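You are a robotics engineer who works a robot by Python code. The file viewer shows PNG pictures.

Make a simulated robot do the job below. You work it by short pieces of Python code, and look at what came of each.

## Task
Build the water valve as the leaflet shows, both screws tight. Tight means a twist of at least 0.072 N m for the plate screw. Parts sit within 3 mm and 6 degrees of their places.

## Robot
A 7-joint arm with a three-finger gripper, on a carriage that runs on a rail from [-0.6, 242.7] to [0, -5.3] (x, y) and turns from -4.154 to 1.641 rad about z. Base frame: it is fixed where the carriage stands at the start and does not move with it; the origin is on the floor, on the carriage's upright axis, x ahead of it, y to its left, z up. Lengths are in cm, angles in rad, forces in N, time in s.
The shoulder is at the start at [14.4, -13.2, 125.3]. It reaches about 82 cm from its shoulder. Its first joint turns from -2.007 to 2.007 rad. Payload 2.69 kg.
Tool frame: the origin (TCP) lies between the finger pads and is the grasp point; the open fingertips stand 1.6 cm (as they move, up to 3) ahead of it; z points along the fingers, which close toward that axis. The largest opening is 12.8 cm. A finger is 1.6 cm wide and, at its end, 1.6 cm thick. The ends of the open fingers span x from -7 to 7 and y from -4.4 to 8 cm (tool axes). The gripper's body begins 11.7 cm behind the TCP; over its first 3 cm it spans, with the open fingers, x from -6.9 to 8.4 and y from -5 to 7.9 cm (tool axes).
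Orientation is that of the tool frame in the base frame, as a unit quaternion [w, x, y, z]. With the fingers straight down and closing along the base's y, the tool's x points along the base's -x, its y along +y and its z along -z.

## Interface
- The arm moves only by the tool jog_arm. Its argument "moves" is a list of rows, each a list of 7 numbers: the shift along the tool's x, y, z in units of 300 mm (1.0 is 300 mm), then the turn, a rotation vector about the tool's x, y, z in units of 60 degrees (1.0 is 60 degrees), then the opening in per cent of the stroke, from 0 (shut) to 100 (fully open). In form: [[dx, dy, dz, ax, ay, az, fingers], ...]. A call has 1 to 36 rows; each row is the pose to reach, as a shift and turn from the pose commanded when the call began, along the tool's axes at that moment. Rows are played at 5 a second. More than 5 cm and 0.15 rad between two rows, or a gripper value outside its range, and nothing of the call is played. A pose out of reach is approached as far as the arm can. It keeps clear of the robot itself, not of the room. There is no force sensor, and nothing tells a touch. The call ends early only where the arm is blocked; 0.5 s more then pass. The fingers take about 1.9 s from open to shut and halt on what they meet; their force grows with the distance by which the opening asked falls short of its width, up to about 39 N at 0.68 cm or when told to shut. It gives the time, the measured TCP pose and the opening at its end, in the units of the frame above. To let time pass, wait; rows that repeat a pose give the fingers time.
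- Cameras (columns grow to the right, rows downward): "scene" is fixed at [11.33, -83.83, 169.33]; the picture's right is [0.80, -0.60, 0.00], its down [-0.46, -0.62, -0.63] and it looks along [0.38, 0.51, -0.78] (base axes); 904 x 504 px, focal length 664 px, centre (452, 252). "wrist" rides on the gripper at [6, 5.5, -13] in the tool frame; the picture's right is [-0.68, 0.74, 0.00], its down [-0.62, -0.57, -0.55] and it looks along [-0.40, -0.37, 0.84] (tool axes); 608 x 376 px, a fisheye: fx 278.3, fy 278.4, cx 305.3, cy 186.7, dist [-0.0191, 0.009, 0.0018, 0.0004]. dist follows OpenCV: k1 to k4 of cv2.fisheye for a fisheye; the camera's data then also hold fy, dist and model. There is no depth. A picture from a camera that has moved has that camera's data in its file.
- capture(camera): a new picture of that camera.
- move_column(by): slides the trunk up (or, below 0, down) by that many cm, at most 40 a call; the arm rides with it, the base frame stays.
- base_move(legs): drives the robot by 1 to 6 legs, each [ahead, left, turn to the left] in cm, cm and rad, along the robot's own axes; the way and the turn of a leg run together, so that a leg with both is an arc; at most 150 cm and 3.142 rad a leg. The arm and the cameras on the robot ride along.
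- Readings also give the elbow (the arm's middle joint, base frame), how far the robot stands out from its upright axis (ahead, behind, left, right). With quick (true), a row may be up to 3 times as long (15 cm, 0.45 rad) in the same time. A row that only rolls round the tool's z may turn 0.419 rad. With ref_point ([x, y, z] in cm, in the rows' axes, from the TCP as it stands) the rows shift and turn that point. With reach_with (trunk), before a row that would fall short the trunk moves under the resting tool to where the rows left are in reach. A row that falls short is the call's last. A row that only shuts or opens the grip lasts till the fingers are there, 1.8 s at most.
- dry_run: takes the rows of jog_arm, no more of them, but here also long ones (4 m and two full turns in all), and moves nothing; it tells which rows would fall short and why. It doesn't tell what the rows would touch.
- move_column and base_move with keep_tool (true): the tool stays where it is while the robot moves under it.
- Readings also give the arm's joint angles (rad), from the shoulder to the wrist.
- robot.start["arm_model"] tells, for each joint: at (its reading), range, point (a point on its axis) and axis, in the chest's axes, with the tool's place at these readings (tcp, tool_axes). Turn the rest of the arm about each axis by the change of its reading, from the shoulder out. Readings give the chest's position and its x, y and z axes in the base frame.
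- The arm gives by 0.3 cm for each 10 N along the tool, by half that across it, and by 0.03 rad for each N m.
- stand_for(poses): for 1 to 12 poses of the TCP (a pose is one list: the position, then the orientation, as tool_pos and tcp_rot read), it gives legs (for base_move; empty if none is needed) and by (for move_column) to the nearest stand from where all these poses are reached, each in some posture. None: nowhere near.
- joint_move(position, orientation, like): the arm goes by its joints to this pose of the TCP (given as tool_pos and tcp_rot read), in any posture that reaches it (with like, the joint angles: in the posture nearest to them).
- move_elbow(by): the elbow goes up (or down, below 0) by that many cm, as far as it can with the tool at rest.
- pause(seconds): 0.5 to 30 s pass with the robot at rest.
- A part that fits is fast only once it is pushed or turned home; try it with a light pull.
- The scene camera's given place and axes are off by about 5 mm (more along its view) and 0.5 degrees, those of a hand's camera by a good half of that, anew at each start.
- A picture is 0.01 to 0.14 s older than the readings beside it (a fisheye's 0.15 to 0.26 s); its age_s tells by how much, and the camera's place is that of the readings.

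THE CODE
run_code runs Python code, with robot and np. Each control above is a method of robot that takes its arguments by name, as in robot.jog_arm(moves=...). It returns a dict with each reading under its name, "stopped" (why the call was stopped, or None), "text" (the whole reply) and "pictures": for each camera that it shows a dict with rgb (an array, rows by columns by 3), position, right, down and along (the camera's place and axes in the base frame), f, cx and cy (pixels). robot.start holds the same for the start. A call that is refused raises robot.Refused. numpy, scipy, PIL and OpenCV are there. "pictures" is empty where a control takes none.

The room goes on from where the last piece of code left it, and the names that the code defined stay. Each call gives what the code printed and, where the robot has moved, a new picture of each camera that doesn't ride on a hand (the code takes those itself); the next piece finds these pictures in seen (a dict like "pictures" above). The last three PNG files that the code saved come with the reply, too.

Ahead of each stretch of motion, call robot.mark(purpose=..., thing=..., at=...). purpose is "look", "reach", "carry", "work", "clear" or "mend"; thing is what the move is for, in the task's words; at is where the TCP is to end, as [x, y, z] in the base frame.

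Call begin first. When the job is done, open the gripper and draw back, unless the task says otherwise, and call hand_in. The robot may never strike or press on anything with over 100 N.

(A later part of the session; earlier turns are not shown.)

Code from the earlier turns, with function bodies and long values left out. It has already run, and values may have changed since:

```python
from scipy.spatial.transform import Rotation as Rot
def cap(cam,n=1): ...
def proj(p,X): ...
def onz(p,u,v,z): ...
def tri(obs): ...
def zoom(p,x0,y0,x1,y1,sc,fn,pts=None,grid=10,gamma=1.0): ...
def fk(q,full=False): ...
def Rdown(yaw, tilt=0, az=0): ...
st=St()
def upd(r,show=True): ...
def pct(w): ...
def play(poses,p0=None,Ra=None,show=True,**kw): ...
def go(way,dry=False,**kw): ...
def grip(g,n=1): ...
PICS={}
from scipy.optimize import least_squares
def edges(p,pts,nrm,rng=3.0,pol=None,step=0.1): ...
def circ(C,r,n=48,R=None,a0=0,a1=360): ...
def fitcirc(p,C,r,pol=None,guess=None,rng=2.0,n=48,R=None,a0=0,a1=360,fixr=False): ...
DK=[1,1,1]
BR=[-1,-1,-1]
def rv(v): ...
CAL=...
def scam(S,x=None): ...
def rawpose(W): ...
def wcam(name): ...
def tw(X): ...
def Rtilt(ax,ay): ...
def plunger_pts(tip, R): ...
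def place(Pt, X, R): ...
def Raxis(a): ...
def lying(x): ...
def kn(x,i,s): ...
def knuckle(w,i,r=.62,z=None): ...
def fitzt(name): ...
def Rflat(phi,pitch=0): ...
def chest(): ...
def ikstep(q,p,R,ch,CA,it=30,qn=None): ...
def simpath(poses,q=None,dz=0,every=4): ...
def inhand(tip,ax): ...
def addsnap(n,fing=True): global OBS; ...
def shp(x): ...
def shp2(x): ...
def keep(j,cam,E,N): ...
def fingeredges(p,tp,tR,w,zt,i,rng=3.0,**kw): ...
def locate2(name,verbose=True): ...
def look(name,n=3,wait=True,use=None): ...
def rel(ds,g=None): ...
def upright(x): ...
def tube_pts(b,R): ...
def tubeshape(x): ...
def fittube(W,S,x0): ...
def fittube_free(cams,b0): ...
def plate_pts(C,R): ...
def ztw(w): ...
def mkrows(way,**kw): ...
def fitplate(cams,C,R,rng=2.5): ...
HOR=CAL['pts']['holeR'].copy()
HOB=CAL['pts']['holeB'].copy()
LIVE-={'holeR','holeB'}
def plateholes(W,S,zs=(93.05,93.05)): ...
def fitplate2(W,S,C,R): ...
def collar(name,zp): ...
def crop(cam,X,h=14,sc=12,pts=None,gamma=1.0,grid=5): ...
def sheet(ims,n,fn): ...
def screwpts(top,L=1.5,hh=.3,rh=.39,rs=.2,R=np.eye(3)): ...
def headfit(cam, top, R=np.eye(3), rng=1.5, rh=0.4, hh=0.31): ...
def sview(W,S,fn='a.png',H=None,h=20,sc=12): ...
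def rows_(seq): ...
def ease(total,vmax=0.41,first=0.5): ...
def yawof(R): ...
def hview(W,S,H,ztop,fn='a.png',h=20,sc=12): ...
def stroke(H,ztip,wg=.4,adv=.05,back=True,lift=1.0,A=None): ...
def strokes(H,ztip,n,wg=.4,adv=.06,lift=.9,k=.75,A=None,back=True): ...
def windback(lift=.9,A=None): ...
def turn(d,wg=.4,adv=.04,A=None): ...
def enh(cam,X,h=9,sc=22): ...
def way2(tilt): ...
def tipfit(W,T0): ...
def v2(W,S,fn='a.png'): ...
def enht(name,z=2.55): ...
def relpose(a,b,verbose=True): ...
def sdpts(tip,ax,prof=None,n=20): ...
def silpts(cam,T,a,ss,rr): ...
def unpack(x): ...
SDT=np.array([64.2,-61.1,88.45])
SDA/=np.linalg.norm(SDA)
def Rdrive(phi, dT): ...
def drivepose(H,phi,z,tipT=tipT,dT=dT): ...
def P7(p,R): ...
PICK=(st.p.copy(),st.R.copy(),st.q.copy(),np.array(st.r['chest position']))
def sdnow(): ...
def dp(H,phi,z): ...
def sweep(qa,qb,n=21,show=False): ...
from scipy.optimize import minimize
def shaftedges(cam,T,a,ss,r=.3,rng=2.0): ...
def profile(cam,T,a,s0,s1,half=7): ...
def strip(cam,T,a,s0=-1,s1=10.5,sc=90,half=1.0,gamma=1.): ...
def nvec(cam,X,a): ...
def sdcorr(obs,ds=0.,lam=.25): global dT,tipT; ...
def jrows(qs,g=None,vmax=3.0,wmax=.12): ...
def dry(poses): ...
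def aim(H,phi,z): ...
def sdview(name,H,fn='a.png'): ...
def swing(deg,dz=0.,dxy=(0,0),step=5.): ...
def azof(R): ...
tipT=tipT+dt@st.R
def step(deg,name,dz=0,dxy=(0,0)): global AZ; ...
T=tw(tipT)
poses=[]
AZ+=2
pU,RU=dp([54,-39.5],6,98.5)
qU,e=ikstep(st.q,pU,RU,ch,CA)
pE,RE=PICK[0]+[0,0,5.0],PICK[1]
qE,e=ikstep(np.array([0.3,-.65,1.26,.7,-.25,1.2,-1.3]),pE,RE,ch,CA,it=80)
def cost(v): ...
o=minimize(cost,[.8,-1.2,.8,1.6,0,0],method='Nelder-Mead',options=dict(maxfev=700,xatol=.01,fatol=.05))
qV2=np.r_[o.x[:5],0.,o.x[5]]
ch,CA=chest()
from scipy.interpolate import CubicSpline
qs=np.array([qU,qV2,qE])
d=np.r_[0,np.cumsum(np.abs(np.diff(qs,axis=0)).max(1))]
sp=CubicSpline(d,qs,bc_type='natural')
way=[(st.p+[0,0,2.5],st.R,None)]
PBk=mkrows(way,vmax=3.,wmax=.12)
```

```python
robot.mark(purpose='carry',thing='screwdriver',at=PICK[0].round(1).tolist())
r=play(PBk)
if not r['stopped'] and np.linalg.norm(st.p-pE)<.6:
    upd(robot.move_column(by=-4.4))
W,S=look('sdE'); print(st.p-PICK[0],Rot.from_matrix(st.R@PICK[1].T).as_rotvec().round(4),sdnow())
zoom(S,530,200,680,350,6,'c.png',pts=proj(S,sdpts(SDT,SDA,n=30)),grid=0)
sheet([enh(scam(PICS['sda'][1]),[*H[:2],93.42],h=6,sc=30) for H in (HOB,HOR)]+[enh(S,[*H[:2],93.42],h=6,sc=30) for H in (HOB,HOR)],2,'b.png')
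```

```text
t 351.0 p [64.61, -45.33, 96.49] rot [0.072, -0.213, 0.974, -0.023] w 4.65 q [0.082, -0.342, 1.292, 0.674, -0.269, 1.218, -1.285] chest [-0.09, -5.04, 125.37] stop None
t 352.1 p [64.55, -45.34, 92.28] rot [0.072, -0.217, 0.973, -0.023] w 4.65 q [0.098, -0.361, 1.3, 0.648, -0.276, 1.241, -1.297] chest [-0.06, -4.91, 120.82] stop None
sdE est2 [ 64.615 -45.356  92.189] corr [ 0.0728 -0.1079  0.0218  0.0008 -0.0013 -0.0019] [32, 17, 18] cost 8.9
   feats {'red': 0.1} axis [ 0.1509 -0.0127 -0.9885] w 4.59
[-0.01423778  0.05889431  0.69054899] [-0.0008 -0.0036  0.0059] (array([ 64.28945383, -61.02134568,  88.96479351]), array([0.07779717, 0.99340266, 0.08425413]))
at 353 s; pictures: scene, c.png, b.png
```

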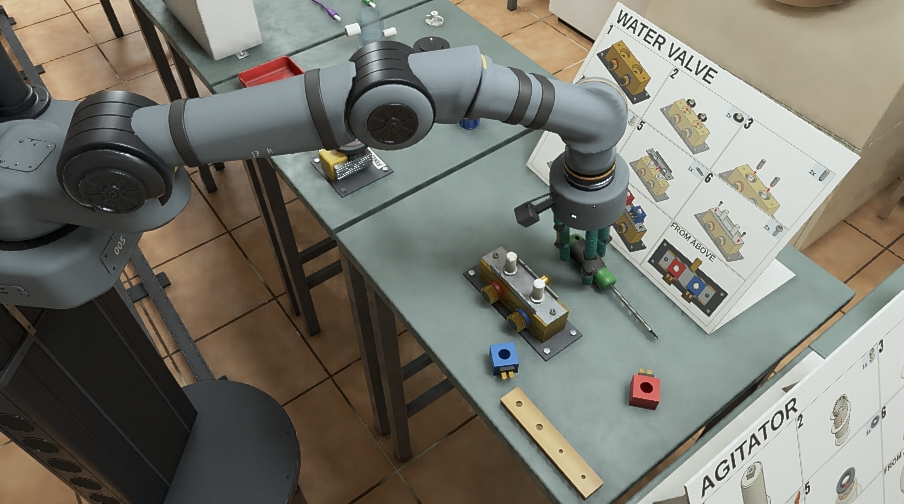

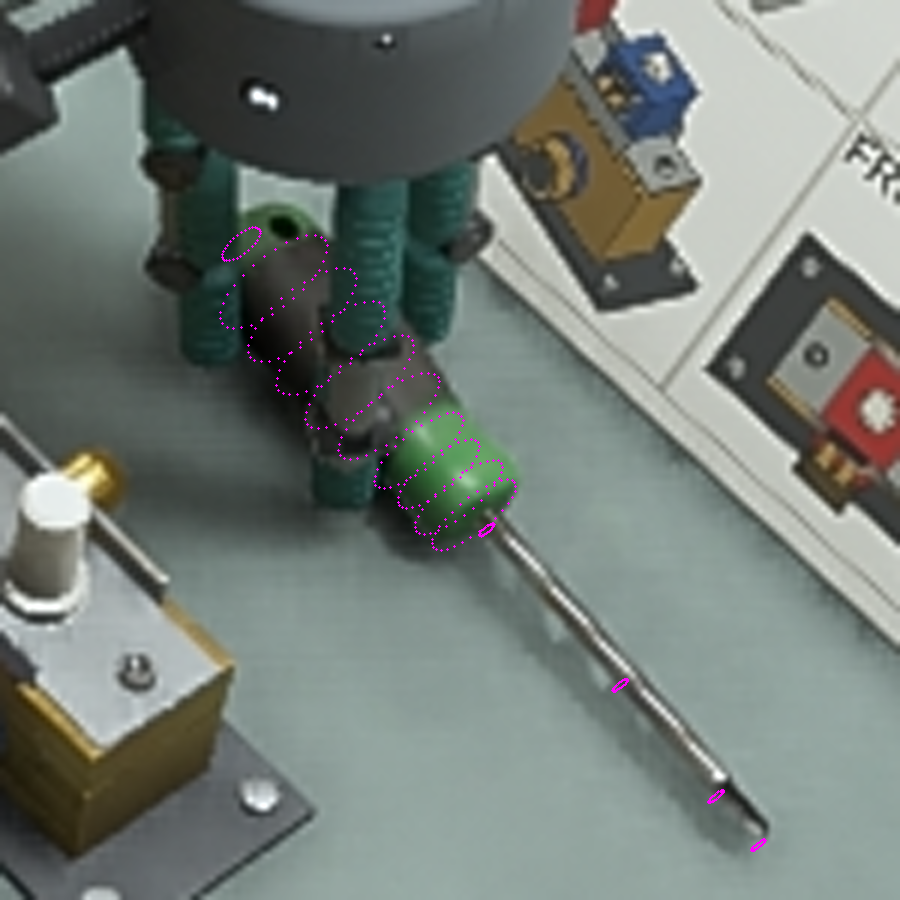

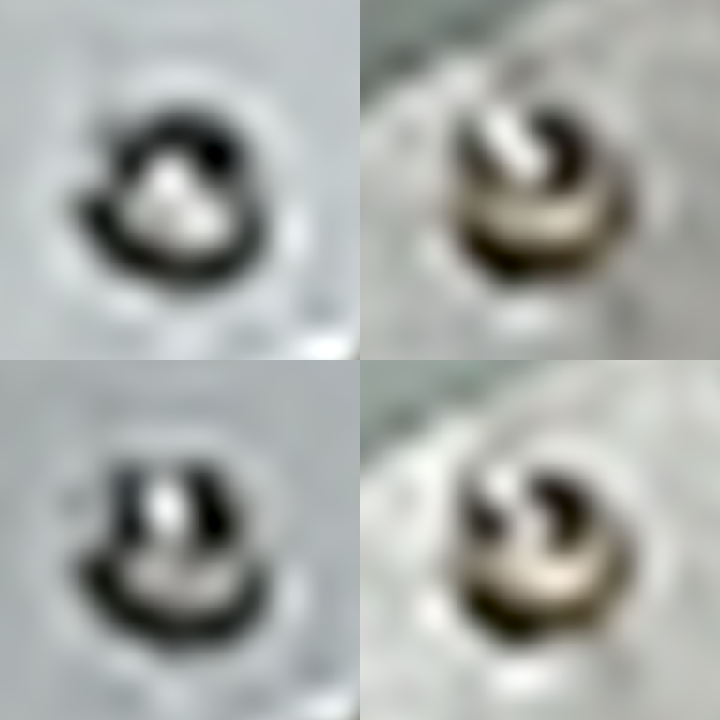

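```python
robot.mark(purpose='carry',thing='screwdriver',at=PICK[0].round(1).tolist())
rel([[0,-.02,-.3],[0,-.04,-.62]])
robot.mark(purpose='clear',thing='screwdriver',at=PICK[0].round(1).tolist())
grip(pct(6.6))
CBL=CAL['pts']['blue'].copy(); CRD=CAL['pts']['red'].copy(); print(CBL,CRD)
S=scam(cap('scene',4))
sheet([crop(S,CBL-[0,0,1],24,10,grid=10),crop(wcam('s1w'),CBL-[0,0,1],48,5,grid=10),crop(wcam('sd7'),CBL-[0,0,1],40,6,grid=10),crop(wcam('sd1'),CBL-[0,0,1],40,6,grid=10)],2,'a.png')
sheet([crop(S,CRD-[0,0,1],24,10,grid=10),crop(wcam('s2a'),CRD-[0,0,1],40,6,grid=10),crop(wcam('sd7'),CRD-[0,0,1],30,8,grid=10),crop(wcam('sda'),CRD-[0,0,1],30,8,grid=10)],2,'b.png')
```

```text
t 353.4 p [64.57, -45.28, 91.6] rot [0.072, -0.217, 0.973, -0.023] w 4.66 q [0.101, -0.365, 1.312, 0.649, -0.271, 1.223, -1.29] chest [-0.06, -4.9, 120.82] stop None
t 354.2 p [64.57, -45.28, 91.6] rot [0.072, -0.217, 0.973, -0.023] w 6.55 q [0.099, -0.363, 1.312, 0.649, -0.271, 1.223, -1.29] chest [-0.05, -4.91, 120.82] stop None
[ 44.78730117 -50.86487582  90.52973315] [ 56.46066128 -65.80080698  90.52820938]
at 354 s; pictures: scene, a.png, b.png
```

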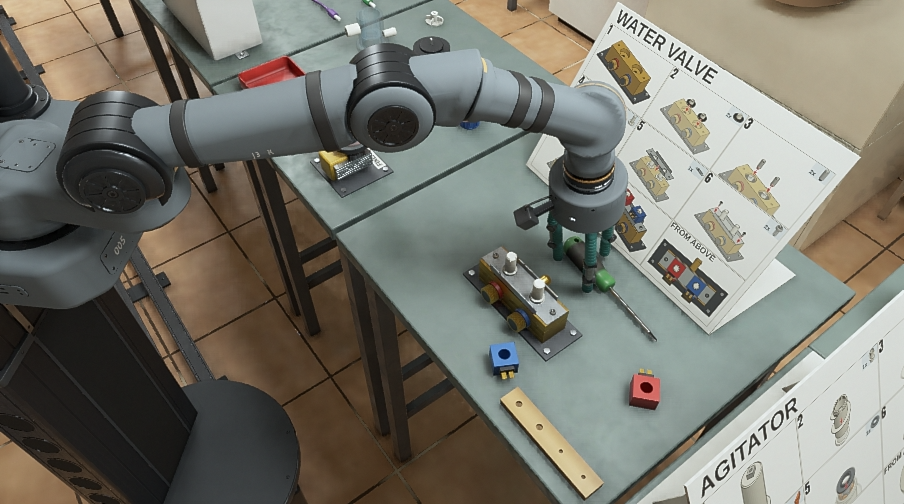

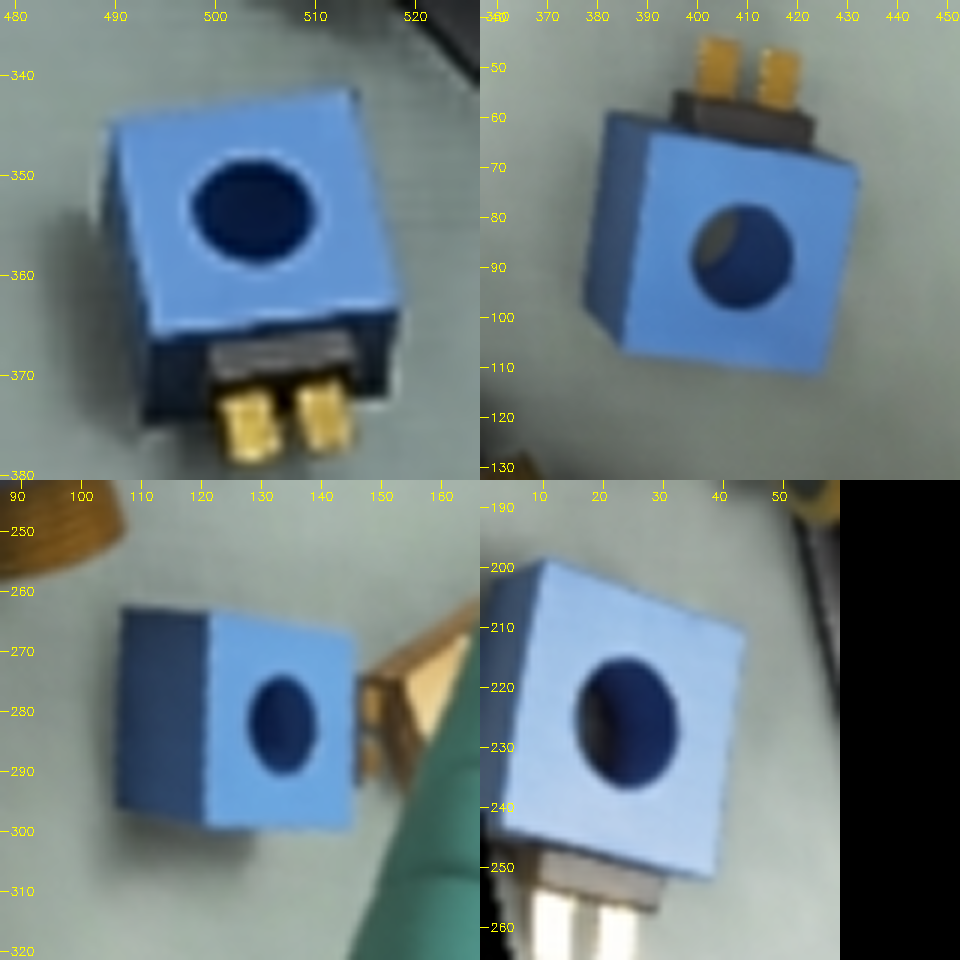

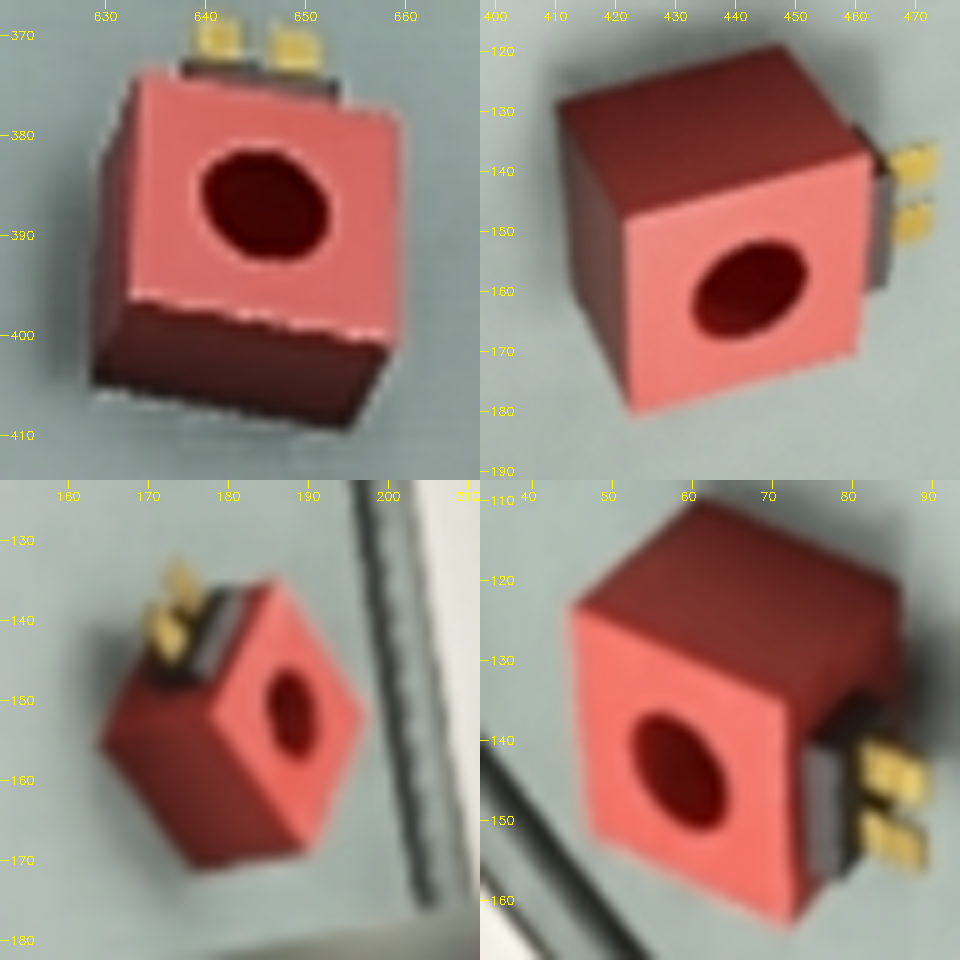

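```python
def boxc(c,yaw,a,b,z):
    R=Rot.from_euler('z',yaw,degrees=True).as_matrix(); return np.array([c[0],c[1],0])+np.array([[a,b,z],[-a,b,z],[-a,-b,z],[a,-b,z]])@R.T
def fitbox(obs,c,yaw):
    def res(x):
        o=[]
        for cam,uv in obs:
            P=proj(cam,boxc(x[:2],x[2],x[3],x[4],x[5])); uv=np.array(uv)
            o+= [P[np.argmin(np.linalg.norm(P-u,axis=1))]-u for u in uv]
        return np.concatenate(o)
    o=least_squares(res,[c[0],c[1],yaw,1.6,1.6,90.53]); print(o.x.round(3),np.abs(o.fun).max().round(2)); return o.x
xb=fitbox([(S,[(489.8,344.5),(514.2,341.3),(518.6,363.3),(493.6,366.3)]),(wcam('s1w'),[(390.3,63.5),(432.7,69.7),(425,112),(385.2,107)])],CBL,-120)
xr=fitbox([(S,[(633.2,373.6),(659.8,378.2),(659.3,401.3),(632.3,396.6)]),(wcam('s2a'),[(421.7,147.7),(462.8,136.7),(460.3,170.5),(423,181)])],CRD,40)
def loc(X,x): return (X-[x[0],x[1],88.02])@Rot.from_euler('z',x[2],degrees=True).as_matrix()
for o in ([(S,499.3,367.0),(wcam('s1w'),423.3,65.7)],[(S,500,370.6),(wcam('s1w'),423.5,60)],[(S,514.3,368.8),(wcam('s1w'),400,57.8)],[(S,504,378.8),(wcam('s1w'),417,46.3)]):
    X,rs=tri(o); print(loc(X,xb).round(2),rs)
for o in ([(wcam('s2a'),466.3,140.5),(wcam('sda'),78.5,141)],[(wcam('s2a'),473.5,137.8),(wcam('sda'),89.3,146)],[(wcam('sda'),81.5,157),(wcam('sd7'),177.3,136)]):
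    X,rs=tri(o); print(loc(X,xr).round(2),rs)
```

```text
[  44.797  -50.856 -118.349    1.694    1.691   90.533] 0.56
[ 56.497 -65.805  41.539   1.681   1.718  90.474] 0.33
[ 1.85 -0.96  2.33] [0.018, 0.018]
[ 2.29 -0.96  2.18] [0.005, 0.005]
[2.21 0.95 2.12] [0.073, 0.073]
[ 3.22 -0.56  1.52] [0.005, 0.005]
[2.2  0.99 2.1 ] [0.037, 0.037]
[3.18 0.55 1.63] [0.014, 0.014]
[ 2.22 -1.14  1.6 ] [0.1, 0.1]
at 354 s; pictures: none, as the robot has not moved
```

```python
def coilpts(C,R,n=9):
    """C: centre of the top face, R: coil axes (x toward the terminals)"""
    t=np.linspace(-1.7,1.7,n); o=np.ones(n)*1.7; z=np.zeros(n)
    P=[np.c_[t,o,z],np.c_[t,-o,z],np.c_[o,t,z],np.c_[-o,t,z],circ([0,0,0],.8,16),[[a,b,-2.5] for a in(-1.7,1.7) for b in(-1.7,1.7)],[[3.2,.55,-.9],[3.2,-.55,-.9]]]
    return np.asarray(C)+np.vstack(P)@R.T
def Rz(d): return Rot.from_euler('z',d,degrees=True).as_matrix()
CBL=np.array([44.79,-50.86,90.53]); YBL=-118.35; CRD=np.array([56.48,-65.80,90.52]); YRD=41.5
Rb=Rdown(YBL+90); CT=np.array([0,-1.36,1.4]); pb=place(CT,CBL,Rb); print(pb)
p1=st.p.copy(); Rc=st.R.copy()
robot.mark(purpose='reach',thing='blue coil',at=pb.round(1).tolist())
go([(p1-3.5*Rc[:,2],Rc,None),([61.5,-46,100.3],Rdown(15,6,-5),None),([54,-48.5,101.2],Rdown(-5),pct(5.8)),([47,-49.7,100],Rdown(-22),pct(5.5)),(pb+[0,0,5],Rb,None),(pb+[0,0,2.6],Rb,None)],vmax=3)
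W,S=look('cba')
P=coilpts(CBL,Rz(YBL)); sheet([crop(W,CBL,60,5,pts=P,grid=0),crop(S,CBL,30,10,pts=P,grid=0)],2,'a.png'); print((CBL-st.p)@st.R)
zoom(S,470,235,670,350,5,'c.png',pts=proj(S,sdpts(SDT,SDA,n=12)),grid=0)
```

```text
[ 45.43580469 -49.66311391  91.93      ]
t 357.3 p [45.62, -49.72, 94.5] rot [-0.003, 0.248, 0.969, 0.0] w 5.49 q [0.428, -0.536, 0.897, 1.44, -0.253, 0.946, -0.386] chest [-0.06, -4.91, 120.82] stop None
cba est2 [ 45.501 -49.739  94.539] corr [-0.0556 -0.0138 -0.0128 -0.0016  0.     -0.0007] [33, 20, 38] cost 11.3
   feats {'blue': 0.18, 'bolt2': 0.43, 'red': 0.19, 'w2': 0.19, 'w3': 0.06, 'w4': 0.07} axis [-0.0059  0.0001 -1.    ] w 5.49
[ 0.06449779 -1.31324926  4.0125997 ]
at 358 s; pictures: scene, a.png, c.png
```

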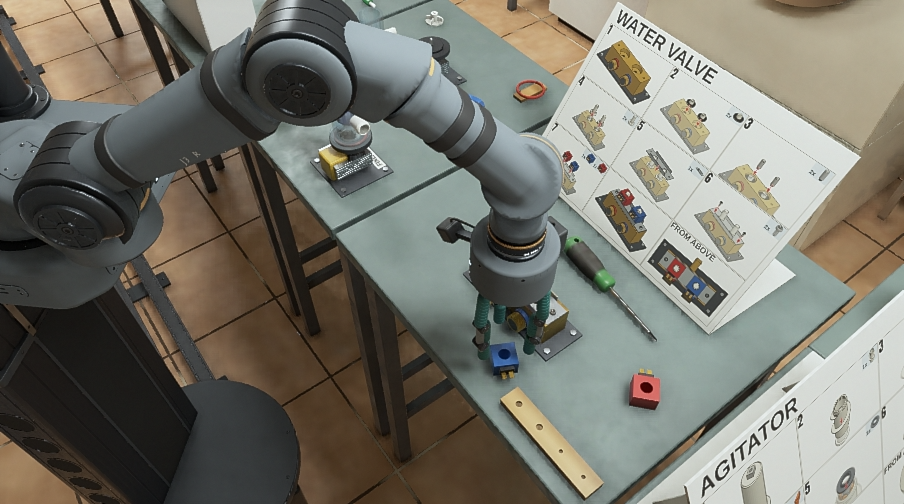

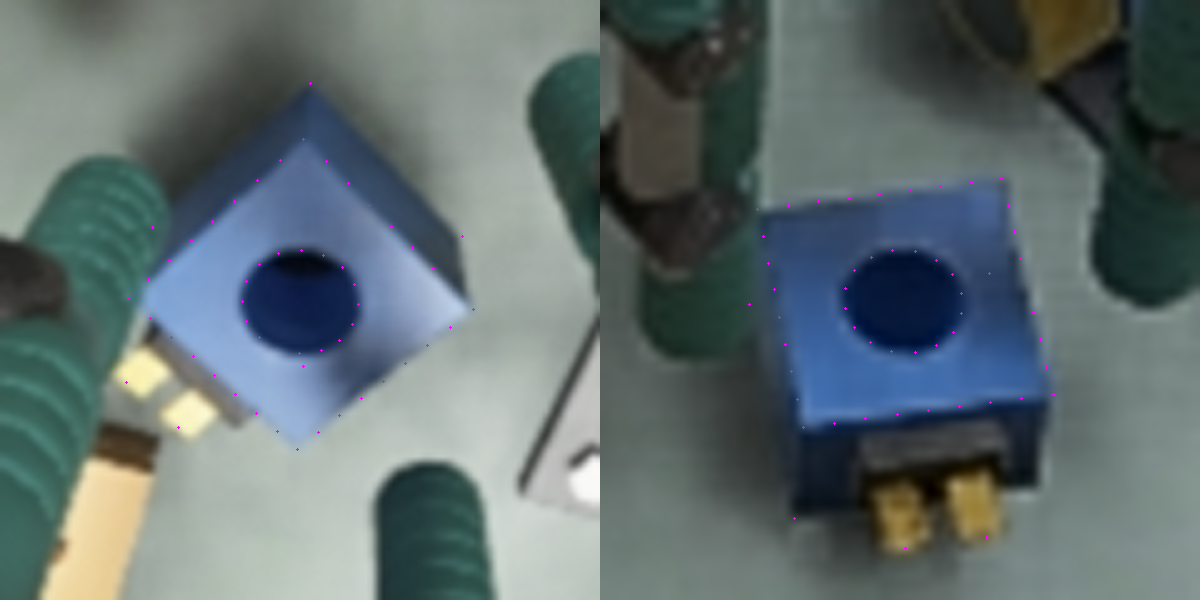

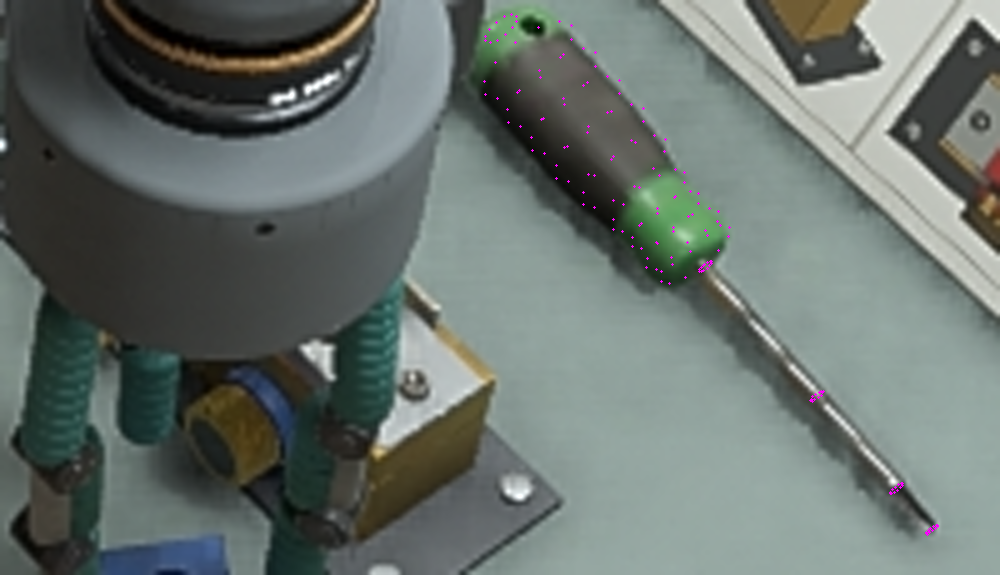

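```python
robot.mark(purpose='reach',thing='blue coil',at=pb.round(1).tolist())
go([(pb,Rb,None)],vmax=1.4)
grip(pct(3.75))
LIVE=set(LIVE)-{'blue'}
W,S=look('cbg')
P=coilpts(CBL,Rz(YBL)); sheet([crop(W,CBL,60,5,pts=P,grid=0),crop(S,CBL,30,10,pts=P,grid=0)],2,'a.png'); print((CBL-st.p)@st.R)
```

```text
t 358.8 p [45.45, -49.65, 91.98] rot [0.0, 0.243, 0.97, -0.003] w 5.49 q [0.436, -0.55, 0.948, 1.459, -0.227, 0.853, -0.363] chest [-0.04, -4.91, 120.82] stop None
t 359.6 p [45.44, -49.64, 91.99] rot [0.0, 0.243, 0.97, -0.003] w 4.05 q [0.436, -0.55, 0.948, 1.461, -0.227, 0.852, -0.363] chest [-0.05, -4.91, 120.82] stop None
cbg est2 [ 45.459 -49.614  91.89 ] corr [-0.0071  0.0212 -0.0031  0.0006  0.0001 -0.0008] [18, 5, 15] cost 4.8
   feats {'bolt2': 0.16, 'red': 0.12, 'w3': 0.15, 'w4': 0.13} axis [-0.0005 -0.0043 -1.    ] w 4.05
[ 0.00326324 -1.40893344  1.36532256]
at 360 s; pictures: scene, a.png
```

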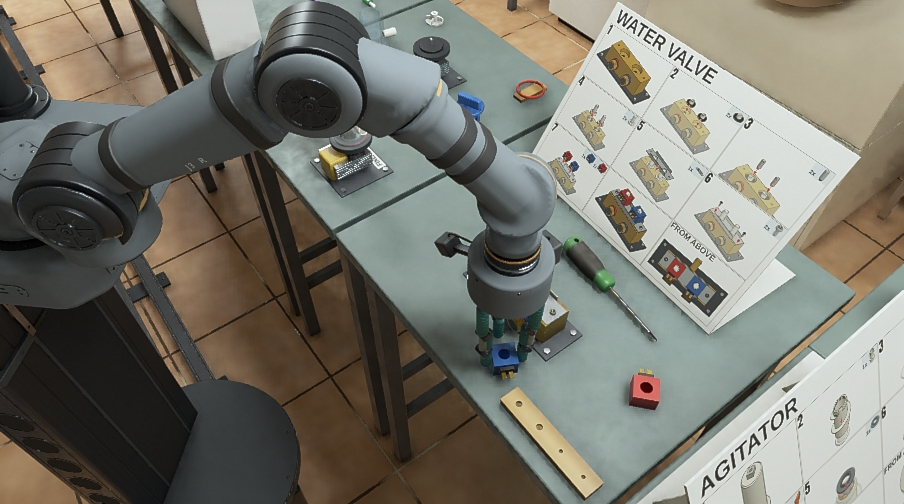

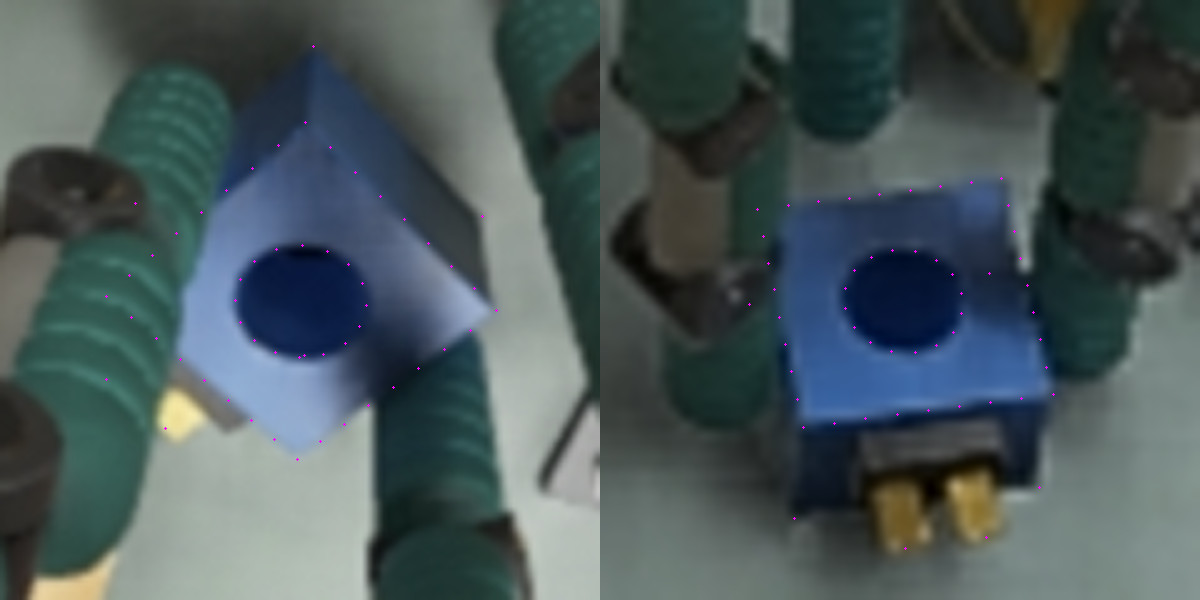

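```python
def tubetop(X0,names):
    obs=[]
    for n in names:
        cam=scam(PICS[n[2:]][1]) if n.startswith('S:') else wcam(n)
        c,rr,e,P=fitcirc(cam,X0,.72,BR,rng=2); print('  ',n,c.round(2),round(rr,3),round(e,2),(onz(cam,*c,X0[2])-X0)[:2].round(3)); obs.append((cam,*c))
    X,rs=tri(obs); print(X.round(3),rs); return X
TB=tubetop(np.array([53.13,-47.66,96.3]),['S:sda','S:sdE','sd1','sd2','sd4','sd5','sd9','sdD'])
TR=tubetop(np.array([53.12,-41.66,96.3]),['S:sda','S:sdE','sd1','sd2','sd8','sd9','sdD'])
sheet([crop(wcam(n),X,16,12,pts=circ(X,.76,24)) for X in (TB,TR) for n in ('sd1','sd9','sd8')],3,'a.png')
```

```text
S:sda [538.81 283.08] 0.793 0.14 [0.008 0.035]
   S:sdE [538.88 283.06] 0.798 0.2 [0.018 0.033]
   sd1 [125.85 158.12] 0.785 0.11 [0.003 0.039]
   sd2 [140.42 150.58] 0.787 0.15 [0.016 0.034]
   sd4 [129.29 159.98] 0.78 0.11 [0.017 0.032]
   sd5 [123.88 179.5 ] 0.817 0.55 [-0.016 -0.043]
   sd9 [168.04 297.86] 0.728 1.16 [-0.002  0.05 ]
   sdD [190.39 275.14] 0.531 1.17 [-0.086  0.076]
[ 53.117 -47.63   96.313] [0.013, 0.022, 0.007, 0.01, 0.019, 0.052, 0.024, 0.062]
   S:sda [511.23 255.83] 0.766 0.1 [ 0.072 -0.072]
   S:sdE [511.25 255.91] 0.761 0.2 [ 0.064 -0.084]
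   sd1 [118.65  91.  ] 0.788 0.1 [ 0.053 -0.057]
   sd2 [132.87  81.24] 0.788 0.1 [ 0.045 -0.062]
   sd8 [ 55.53 217.02] 0.707 0.36 [ 0.023 -0.012]
   sd9 [154.89 228.41] 0.781 0.11 [ 0.05  -0.062]
   sdD [163.92 224.23] 0.789 0.12 [ 0.046 -0.104]
[ 53.168 -41.726  96.299] [0.023, 0.024, 0.009, 0.005, 0.055, 0.005, 0.036]
at 360 s; pictures: a.png
```

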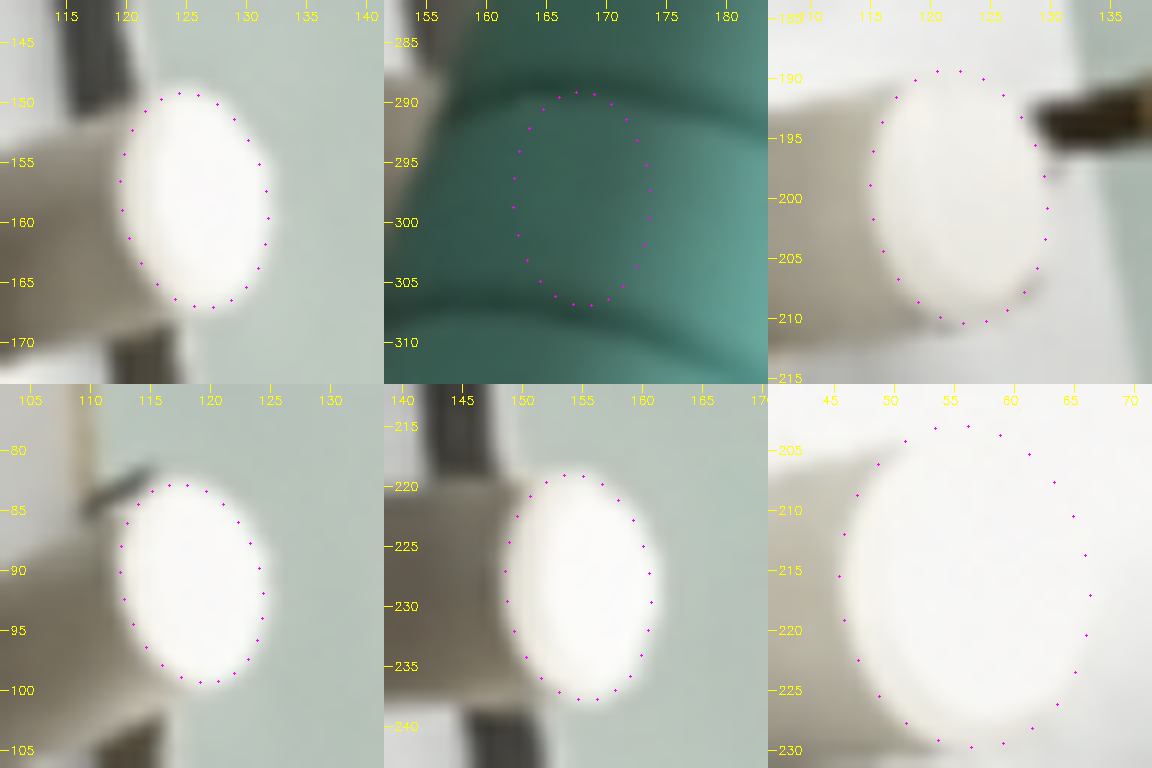

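```python
TB=np.array([53.14,-47.626,96.3]); TR=np.array([53.17,-41.725,96.3])
CTt=(onz(W,*fitcirc(W,CBL,.8,DK,rng=2)[0],CBL[2])-st.p)@st.R; RCt=st.R.T@Rz(YBL); print(CTt)
Rpl=Rz(180)@RCt.T; hov=place(CTt,TB+[0,0,2.5+.4],Rpl); print(hov)
p1=st.p.copy(); Rc=st.R.copy()
robot.mark(purpose='carry',thing='blue coil',at=hov.round(1).tolist())
go([(p1+[-.2,-.1,3],Rc,None),(p1+[.5,0,7.5],Rz(-20)@Rc,None),([50,-48.4,102.0],Rz(-48)@Rc,None),(hov+[0,0,1.2],Rpl,None),(hov,Rpl,None)],vmax=2.6)
def coilnow(): return tw(CTt),st.R@RCt
def cview(name,T,fn='a.png'):
    W,S=look(name); C,R=coilnow(); bot=C-2.5*R[:,2]
    cw=fitcirc(W,C,.8,DK,rng=2)[0]; print('bore in wrist px off',(cw-proj(W,C)).round(2),'top',C.round(3),'bottom-tube',(bot-T).round(3),'axis',R[:,2].round(3),'yaw',np.degrees(np.arctan2(R[1,0],R[0,0])).round(1))
    P=np.vstack([coilpts(C,R),circ(T,.75,20)]); sheet([crop(W,C,60,5,pts=P,grid=0),crop(S,C-[0,0,1.5],30,10,pts=P,grid=0),crop(W,C,60,5,gamma=.6,grid=0),crop(S,C-[0,0,1.5],30,10,gamma=.7,grid=0)],2,fn); return W,S
W,S=cview('cbp',TB)
```

```text
[-0.015297   -1.3978253   1.36530677]
[ 54.5432988  -47.60467889 100.55959922]
t 363.1 p [54.52, -47.59, 100.7] rot [0.0, 0.707, 0.707, -0.002] w 4.05 q [0.161, -0.335, 0.951, 1.026, -0.391, 1.375, 0.607] chest [-0.04, -4.91, 120.82] stop None
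cbp est2 [ 54.583 -47.667 100.697] corr [ 0.0192 -0.034   0.0001 -0.0006 -0.0012 -0.0013] [15, 13, 18] cost 24.6
   feats {'bolt1': 0.01, 'bolt3': 0.1, 'w1': 0.11} axis [-0.0004 -0.0014 -1.    ] w 4.05
bore in wrist px off [-0.13  0.07] top [ 53.185 -47.688  99.332] bottom-tube [ 0.054 -0.061  0.532] axis [-0.004 -0.     1.   ] yaw 180.0
at 364 s; pictures: scene, a.png
```

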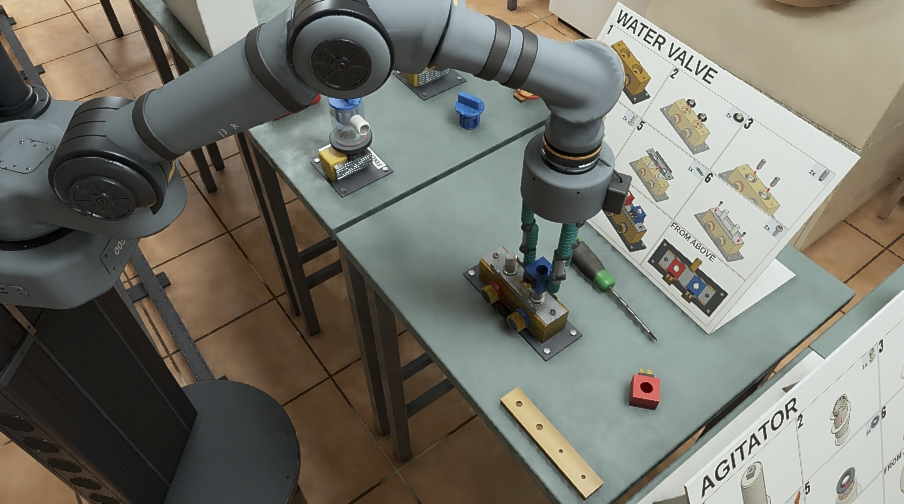

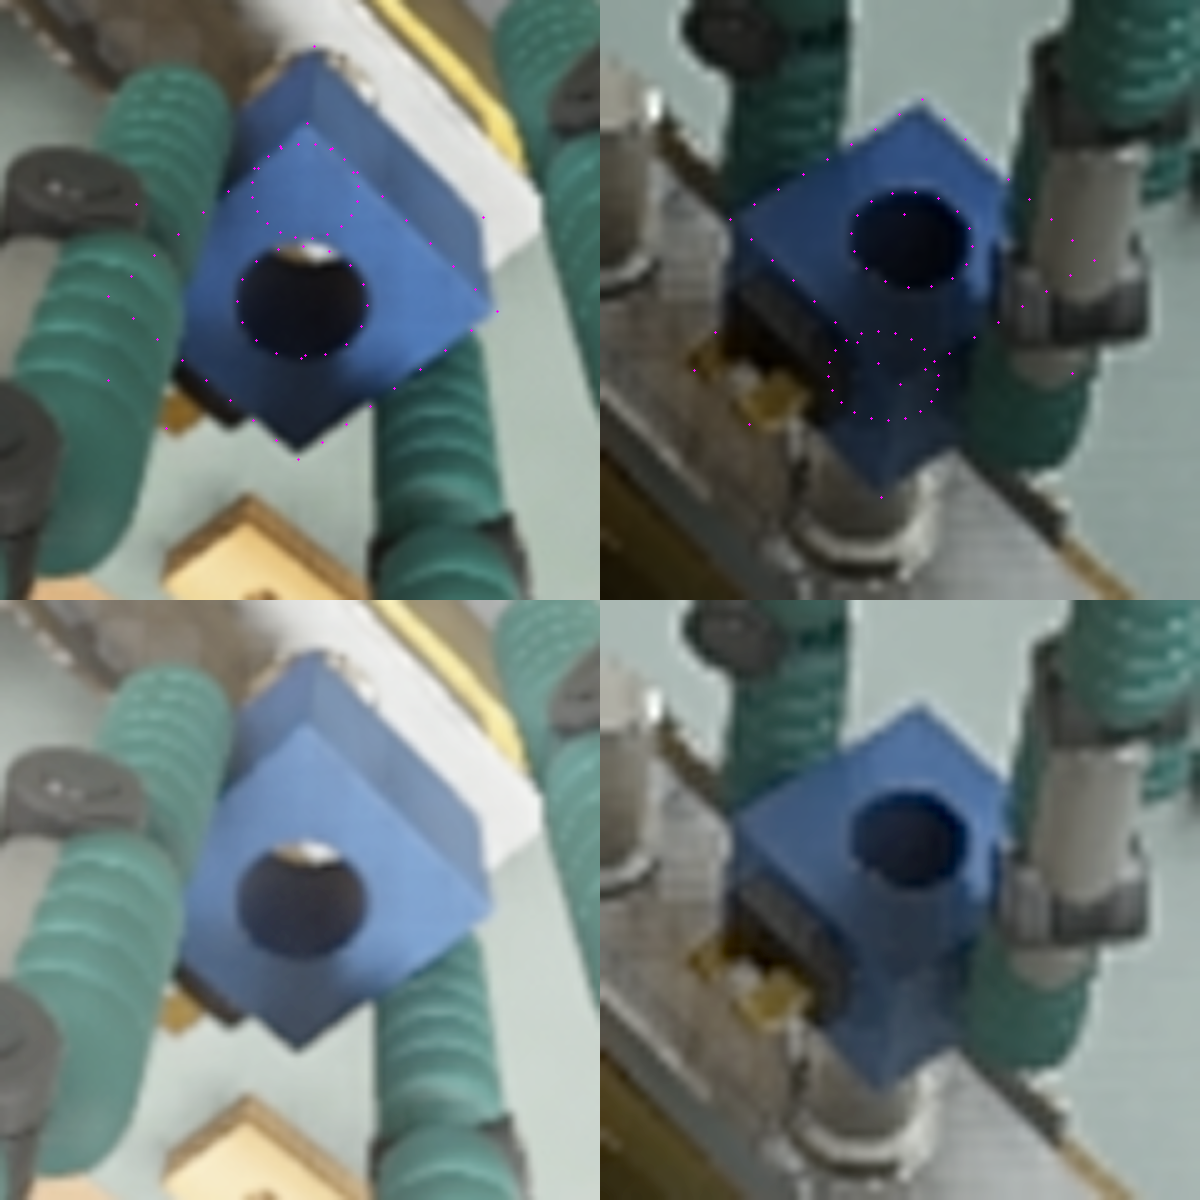

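```python
robot.mark(purpose='carry',thing='blue coil',at=[54.53,-47.6,97.25])
rel([[-.05,.055,-.15],[-.05,.055,-.45],[-.05,.055,-.75],[-.05,.055,-1.0]])
W,S=cview('cbq',TB)
```

```text
t 364.9 p [54.36, -47.54, 99.74] rot [0.0, 0.706, 0.709, -0.001] w 4.05 q [0.169, -0.347, 0.962, 1.052, -0.375, 1.33, 0.623] chest [-0.04, -4.92, 120.81] stop None
cbq est2 [ 54.433 -47.571  99.651] corr [-0.0002  0.0266 -0.0891 -0.0005 -0.0022 -0.0017] [12, 11, 24] cost 22.5
   feats {'bolt3': 0.16, 'w1': 0.05} axis [ 0.0013 -0.0018 -1.    ] w 4.05
bore in wrist px off [-0.11  0.02] top [ 53.037 -47.593  98.284] bottom-tube [-0.089  0.032 -0.516] axis [-0.005  0.     1.   ] yaw -180.0
at 365 s; pictures: scene, a.png
```

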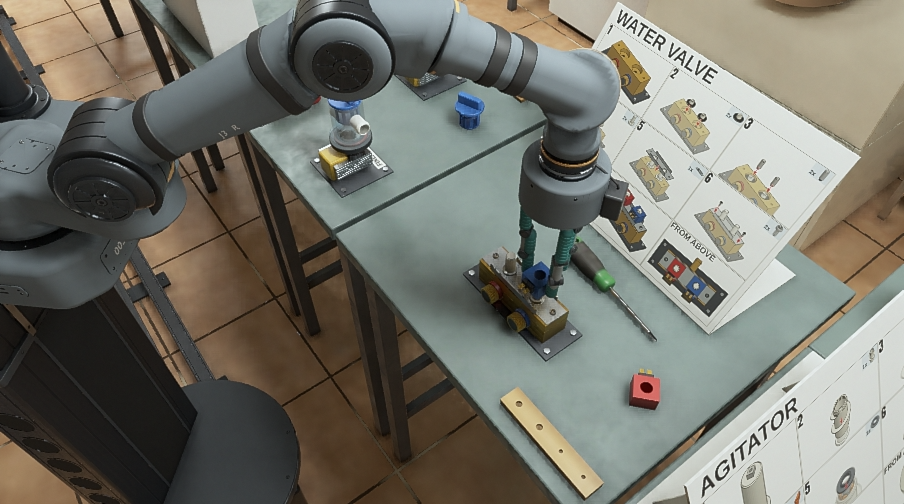

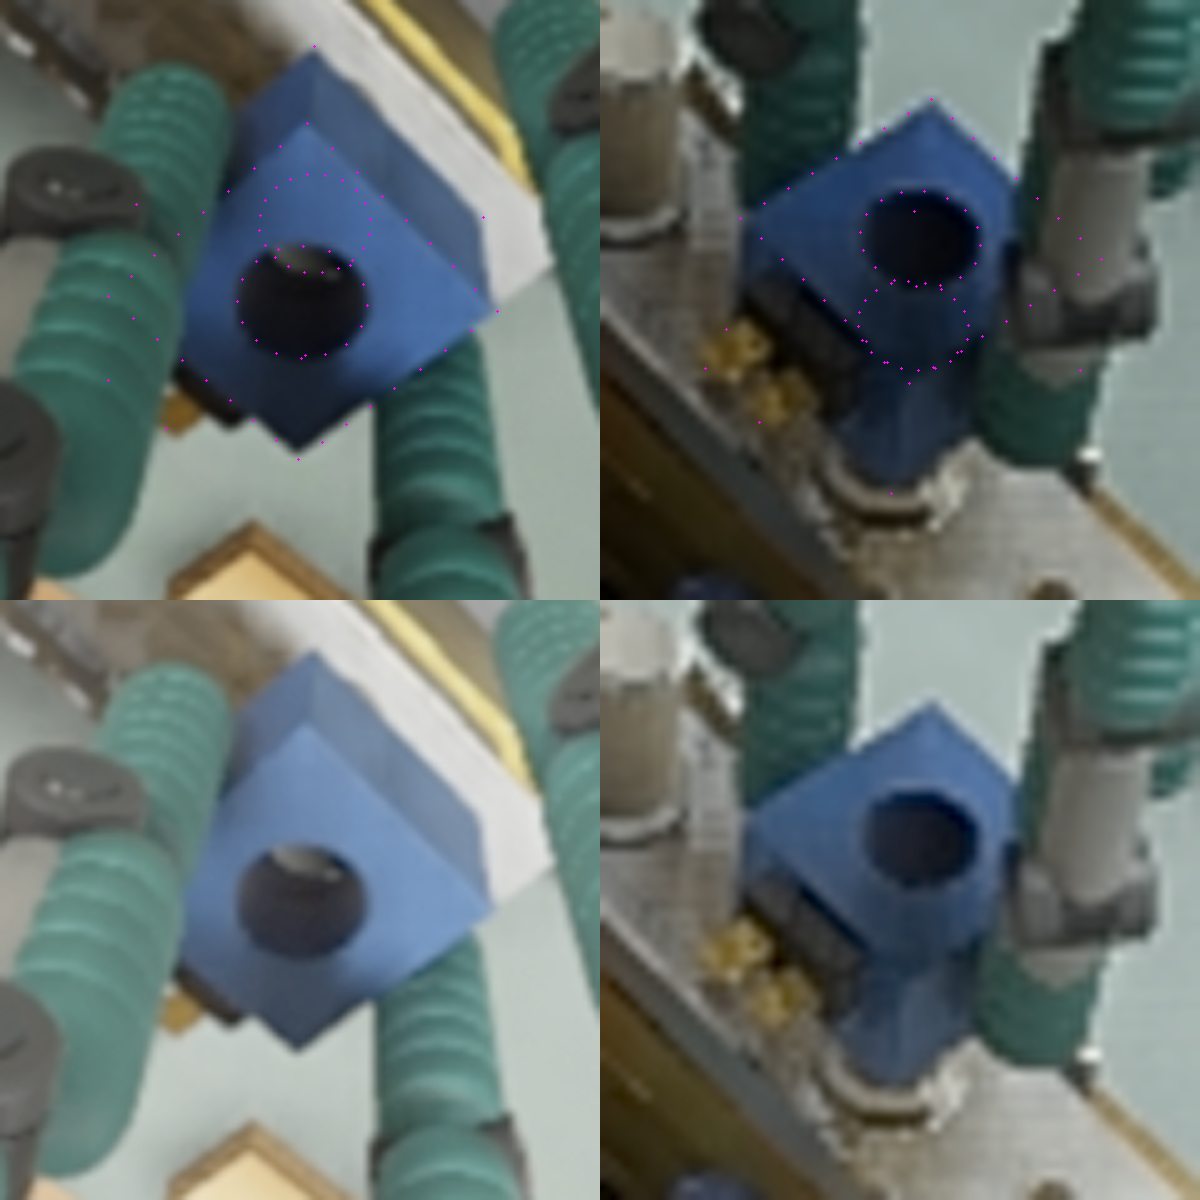

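```python
robot.mark(purpose='carry',thing='blue coil',at=[54.5,-47.6,97.25])
rel([[.04,-.02,-.3],[.06,-.02,-.9],[.06,-.02,-1.5],[.06,-.02,-1.9],[.06,-.02,-2.2],[.06,-.02,-2.4]])
W,S=cview('cbr',TB)
```

```text
t 366.7 p [54.51, -47.57, 97.84] rot [0.001, 0.705, 0.709, -0.001] w 4.05 q [0.173, -0.353, 0.995, 1.066, -0.356, 1.269, 0.648] chest [-0.09, -5.02, 120.97] stop None
cbr est2 [ 54.512 -47.574  97.864] corr [ 0.0297  0.0173  0.0029 -0.0017 -0.0008 -0.0005] [16, 16, 17] cost 12.2
   feats {'bolt3': 0.27, 'w1': 0.23} axis [ 0.0019 -0.0041 -1.    ] w 4.05
bore in wrist px off [-0.42  0.4 ] top [ 53.117 -47.601  96.496] bottom-tube [-0.008  0.019 -2.304] axis [-0.006  0.002  1.   ] yaw -179.9
at 367 s; pictures: scene, a.png
```

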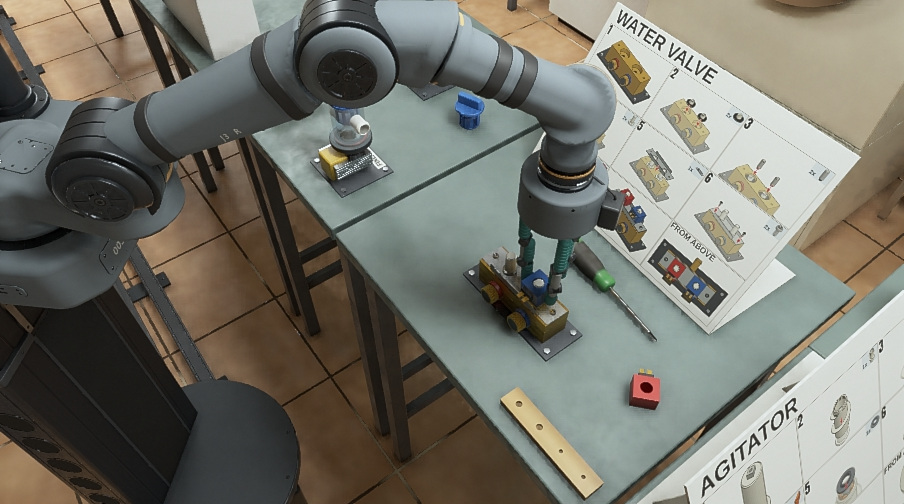

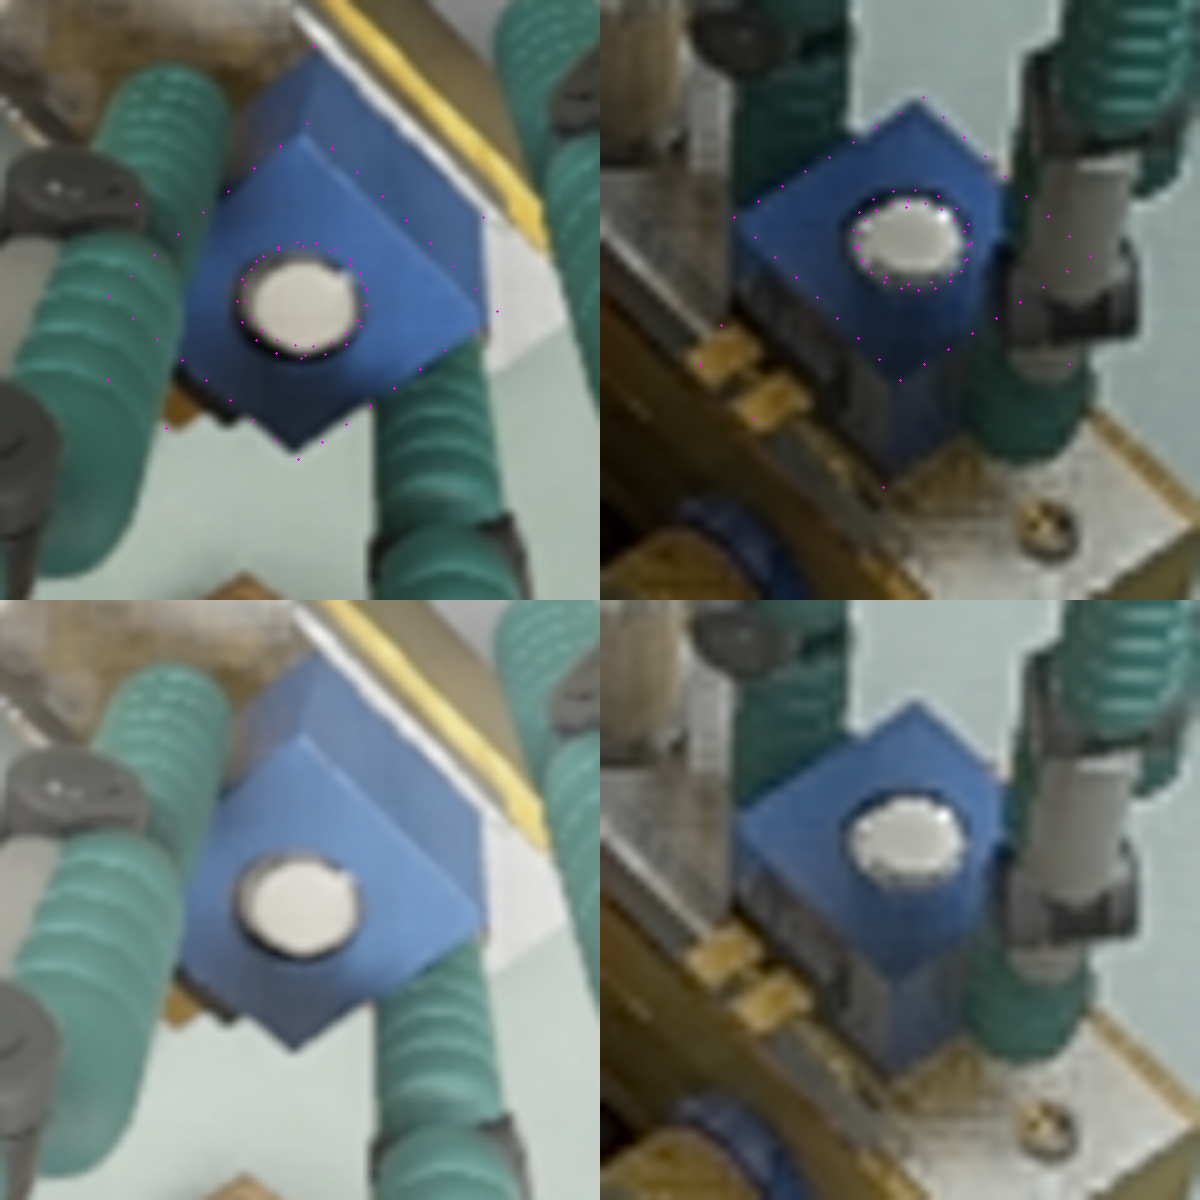

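```python
def segedges(cam,A,B_,n=14,rng=2.,pol=None,t0=.1,t1=.9):
    t=np.linspace(t0,t1,n)[:,None]; X=A+(B_-A)*t; P=proj(cam,X); d=proj(cam,X+.01*(B_-A))-P; N=np.c_[d[:,1],-d[:,0]]; N/=np.linalg.norm(N,axis=1)[:,None]
    off,stn=edges(cam,P,N,rng,pol); return t,P+off[:,None]*N,N,stn
def fitcoil(cams,C,R,segs,half=1.68):
    x=np.zeros(6); V=np.array([[half,half,0],[-half,half,0],[-half,-half,0],[half,-half,0]]); V=np.vstack([V,V-[0,0,2.5]])
    def pose(x): return C+x[:3],rv(x[3:])@R
    for rng in (2.5,1.5,1.2):
        c,r=pose(x); D=[]
        for cam,sg in zip(cams,segs):
            for (i,j,t0,t1) in sg:
                t,E,N,stn=segedges(cam,c+r@V[i],c+r@V[j],rng=rng,t0=t0,t1=t1); D.append((cam,V[i]+(V[j]-V[i])*t,E,N,np.clip(stn/np.percentile(stn,60),0,1)))
        def res(x):
            c,r=pose(x); return np.concatenate([np.sum((proj(cam,c+X@r.T)-E)*N,1)*w/.15 for cam,X,E,N,w in D]+[x[:3]/.3,x[3:]/.1])
        o=least_squares(res,x,loss='cauchy',f_scale=1.5,x_scale=[.1]*3+[.03]*3); x=o.x
    c,r=pose(x); print('top',c.round(3),'axis',r[:,2].round(3),'yaw',np.degrees(np.arctan2(r[1,0],r[0,0])).round(1),'med',np.median(np.abs(o.fun)).round(2)); print((c+V[4:]@r.T).round(2)); return c,r
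C,R=coilnow()
SEGW=[(1,2,.08,.92),(2,3,.05,.35),(0,1,.05,.92),(3,0,.6,.95),(5,6,.1,.9),(1,5,.1,.9),(2,6,.1,.9)]
SEGS=[(2,3,.1,.9),(1,2,.5,.95),(3,0,.05,.9),(0,1,.05,.5)]
c_,r_=fitcoil([W,S],C,R,[SEGW,SEGS])
zoom(W,255,95,365,205,9,'a.png',pts=proj(W,coilpts(c_,r_)),gamma=.7)
# flanges in a picture without the coil
Wf=wcam('sd2'); pts=np.array([[53.12+s*x,y,93.95] for s in(-1,1) for x in(1.85,2.0) for y in np.arange(-49.5,-39.8,.5)])
zoom(Wf,80,60,150,200,7,'b.png',pts=proj(Wf,pts),gamma=.8)
Wf=wcam('s2B'); zoom(Wf,260,0,390,150,7,'c.png',pts=proj(Wf,pts),gamma=.9)
```

```text
top [ 53.033 -47.585  96.479] axis [-0.06  -0.002  0.998] yaw 179.4 med 0.78
[[ 51.49 -49.24  93.88]
 [ 54.84 -49.28  94.08]
 [ 54.88 -45.92  94.09]
 [ 51.52 -45.88  93.89]]
at 367 s; pictures: a.png, b.png, c.png
```

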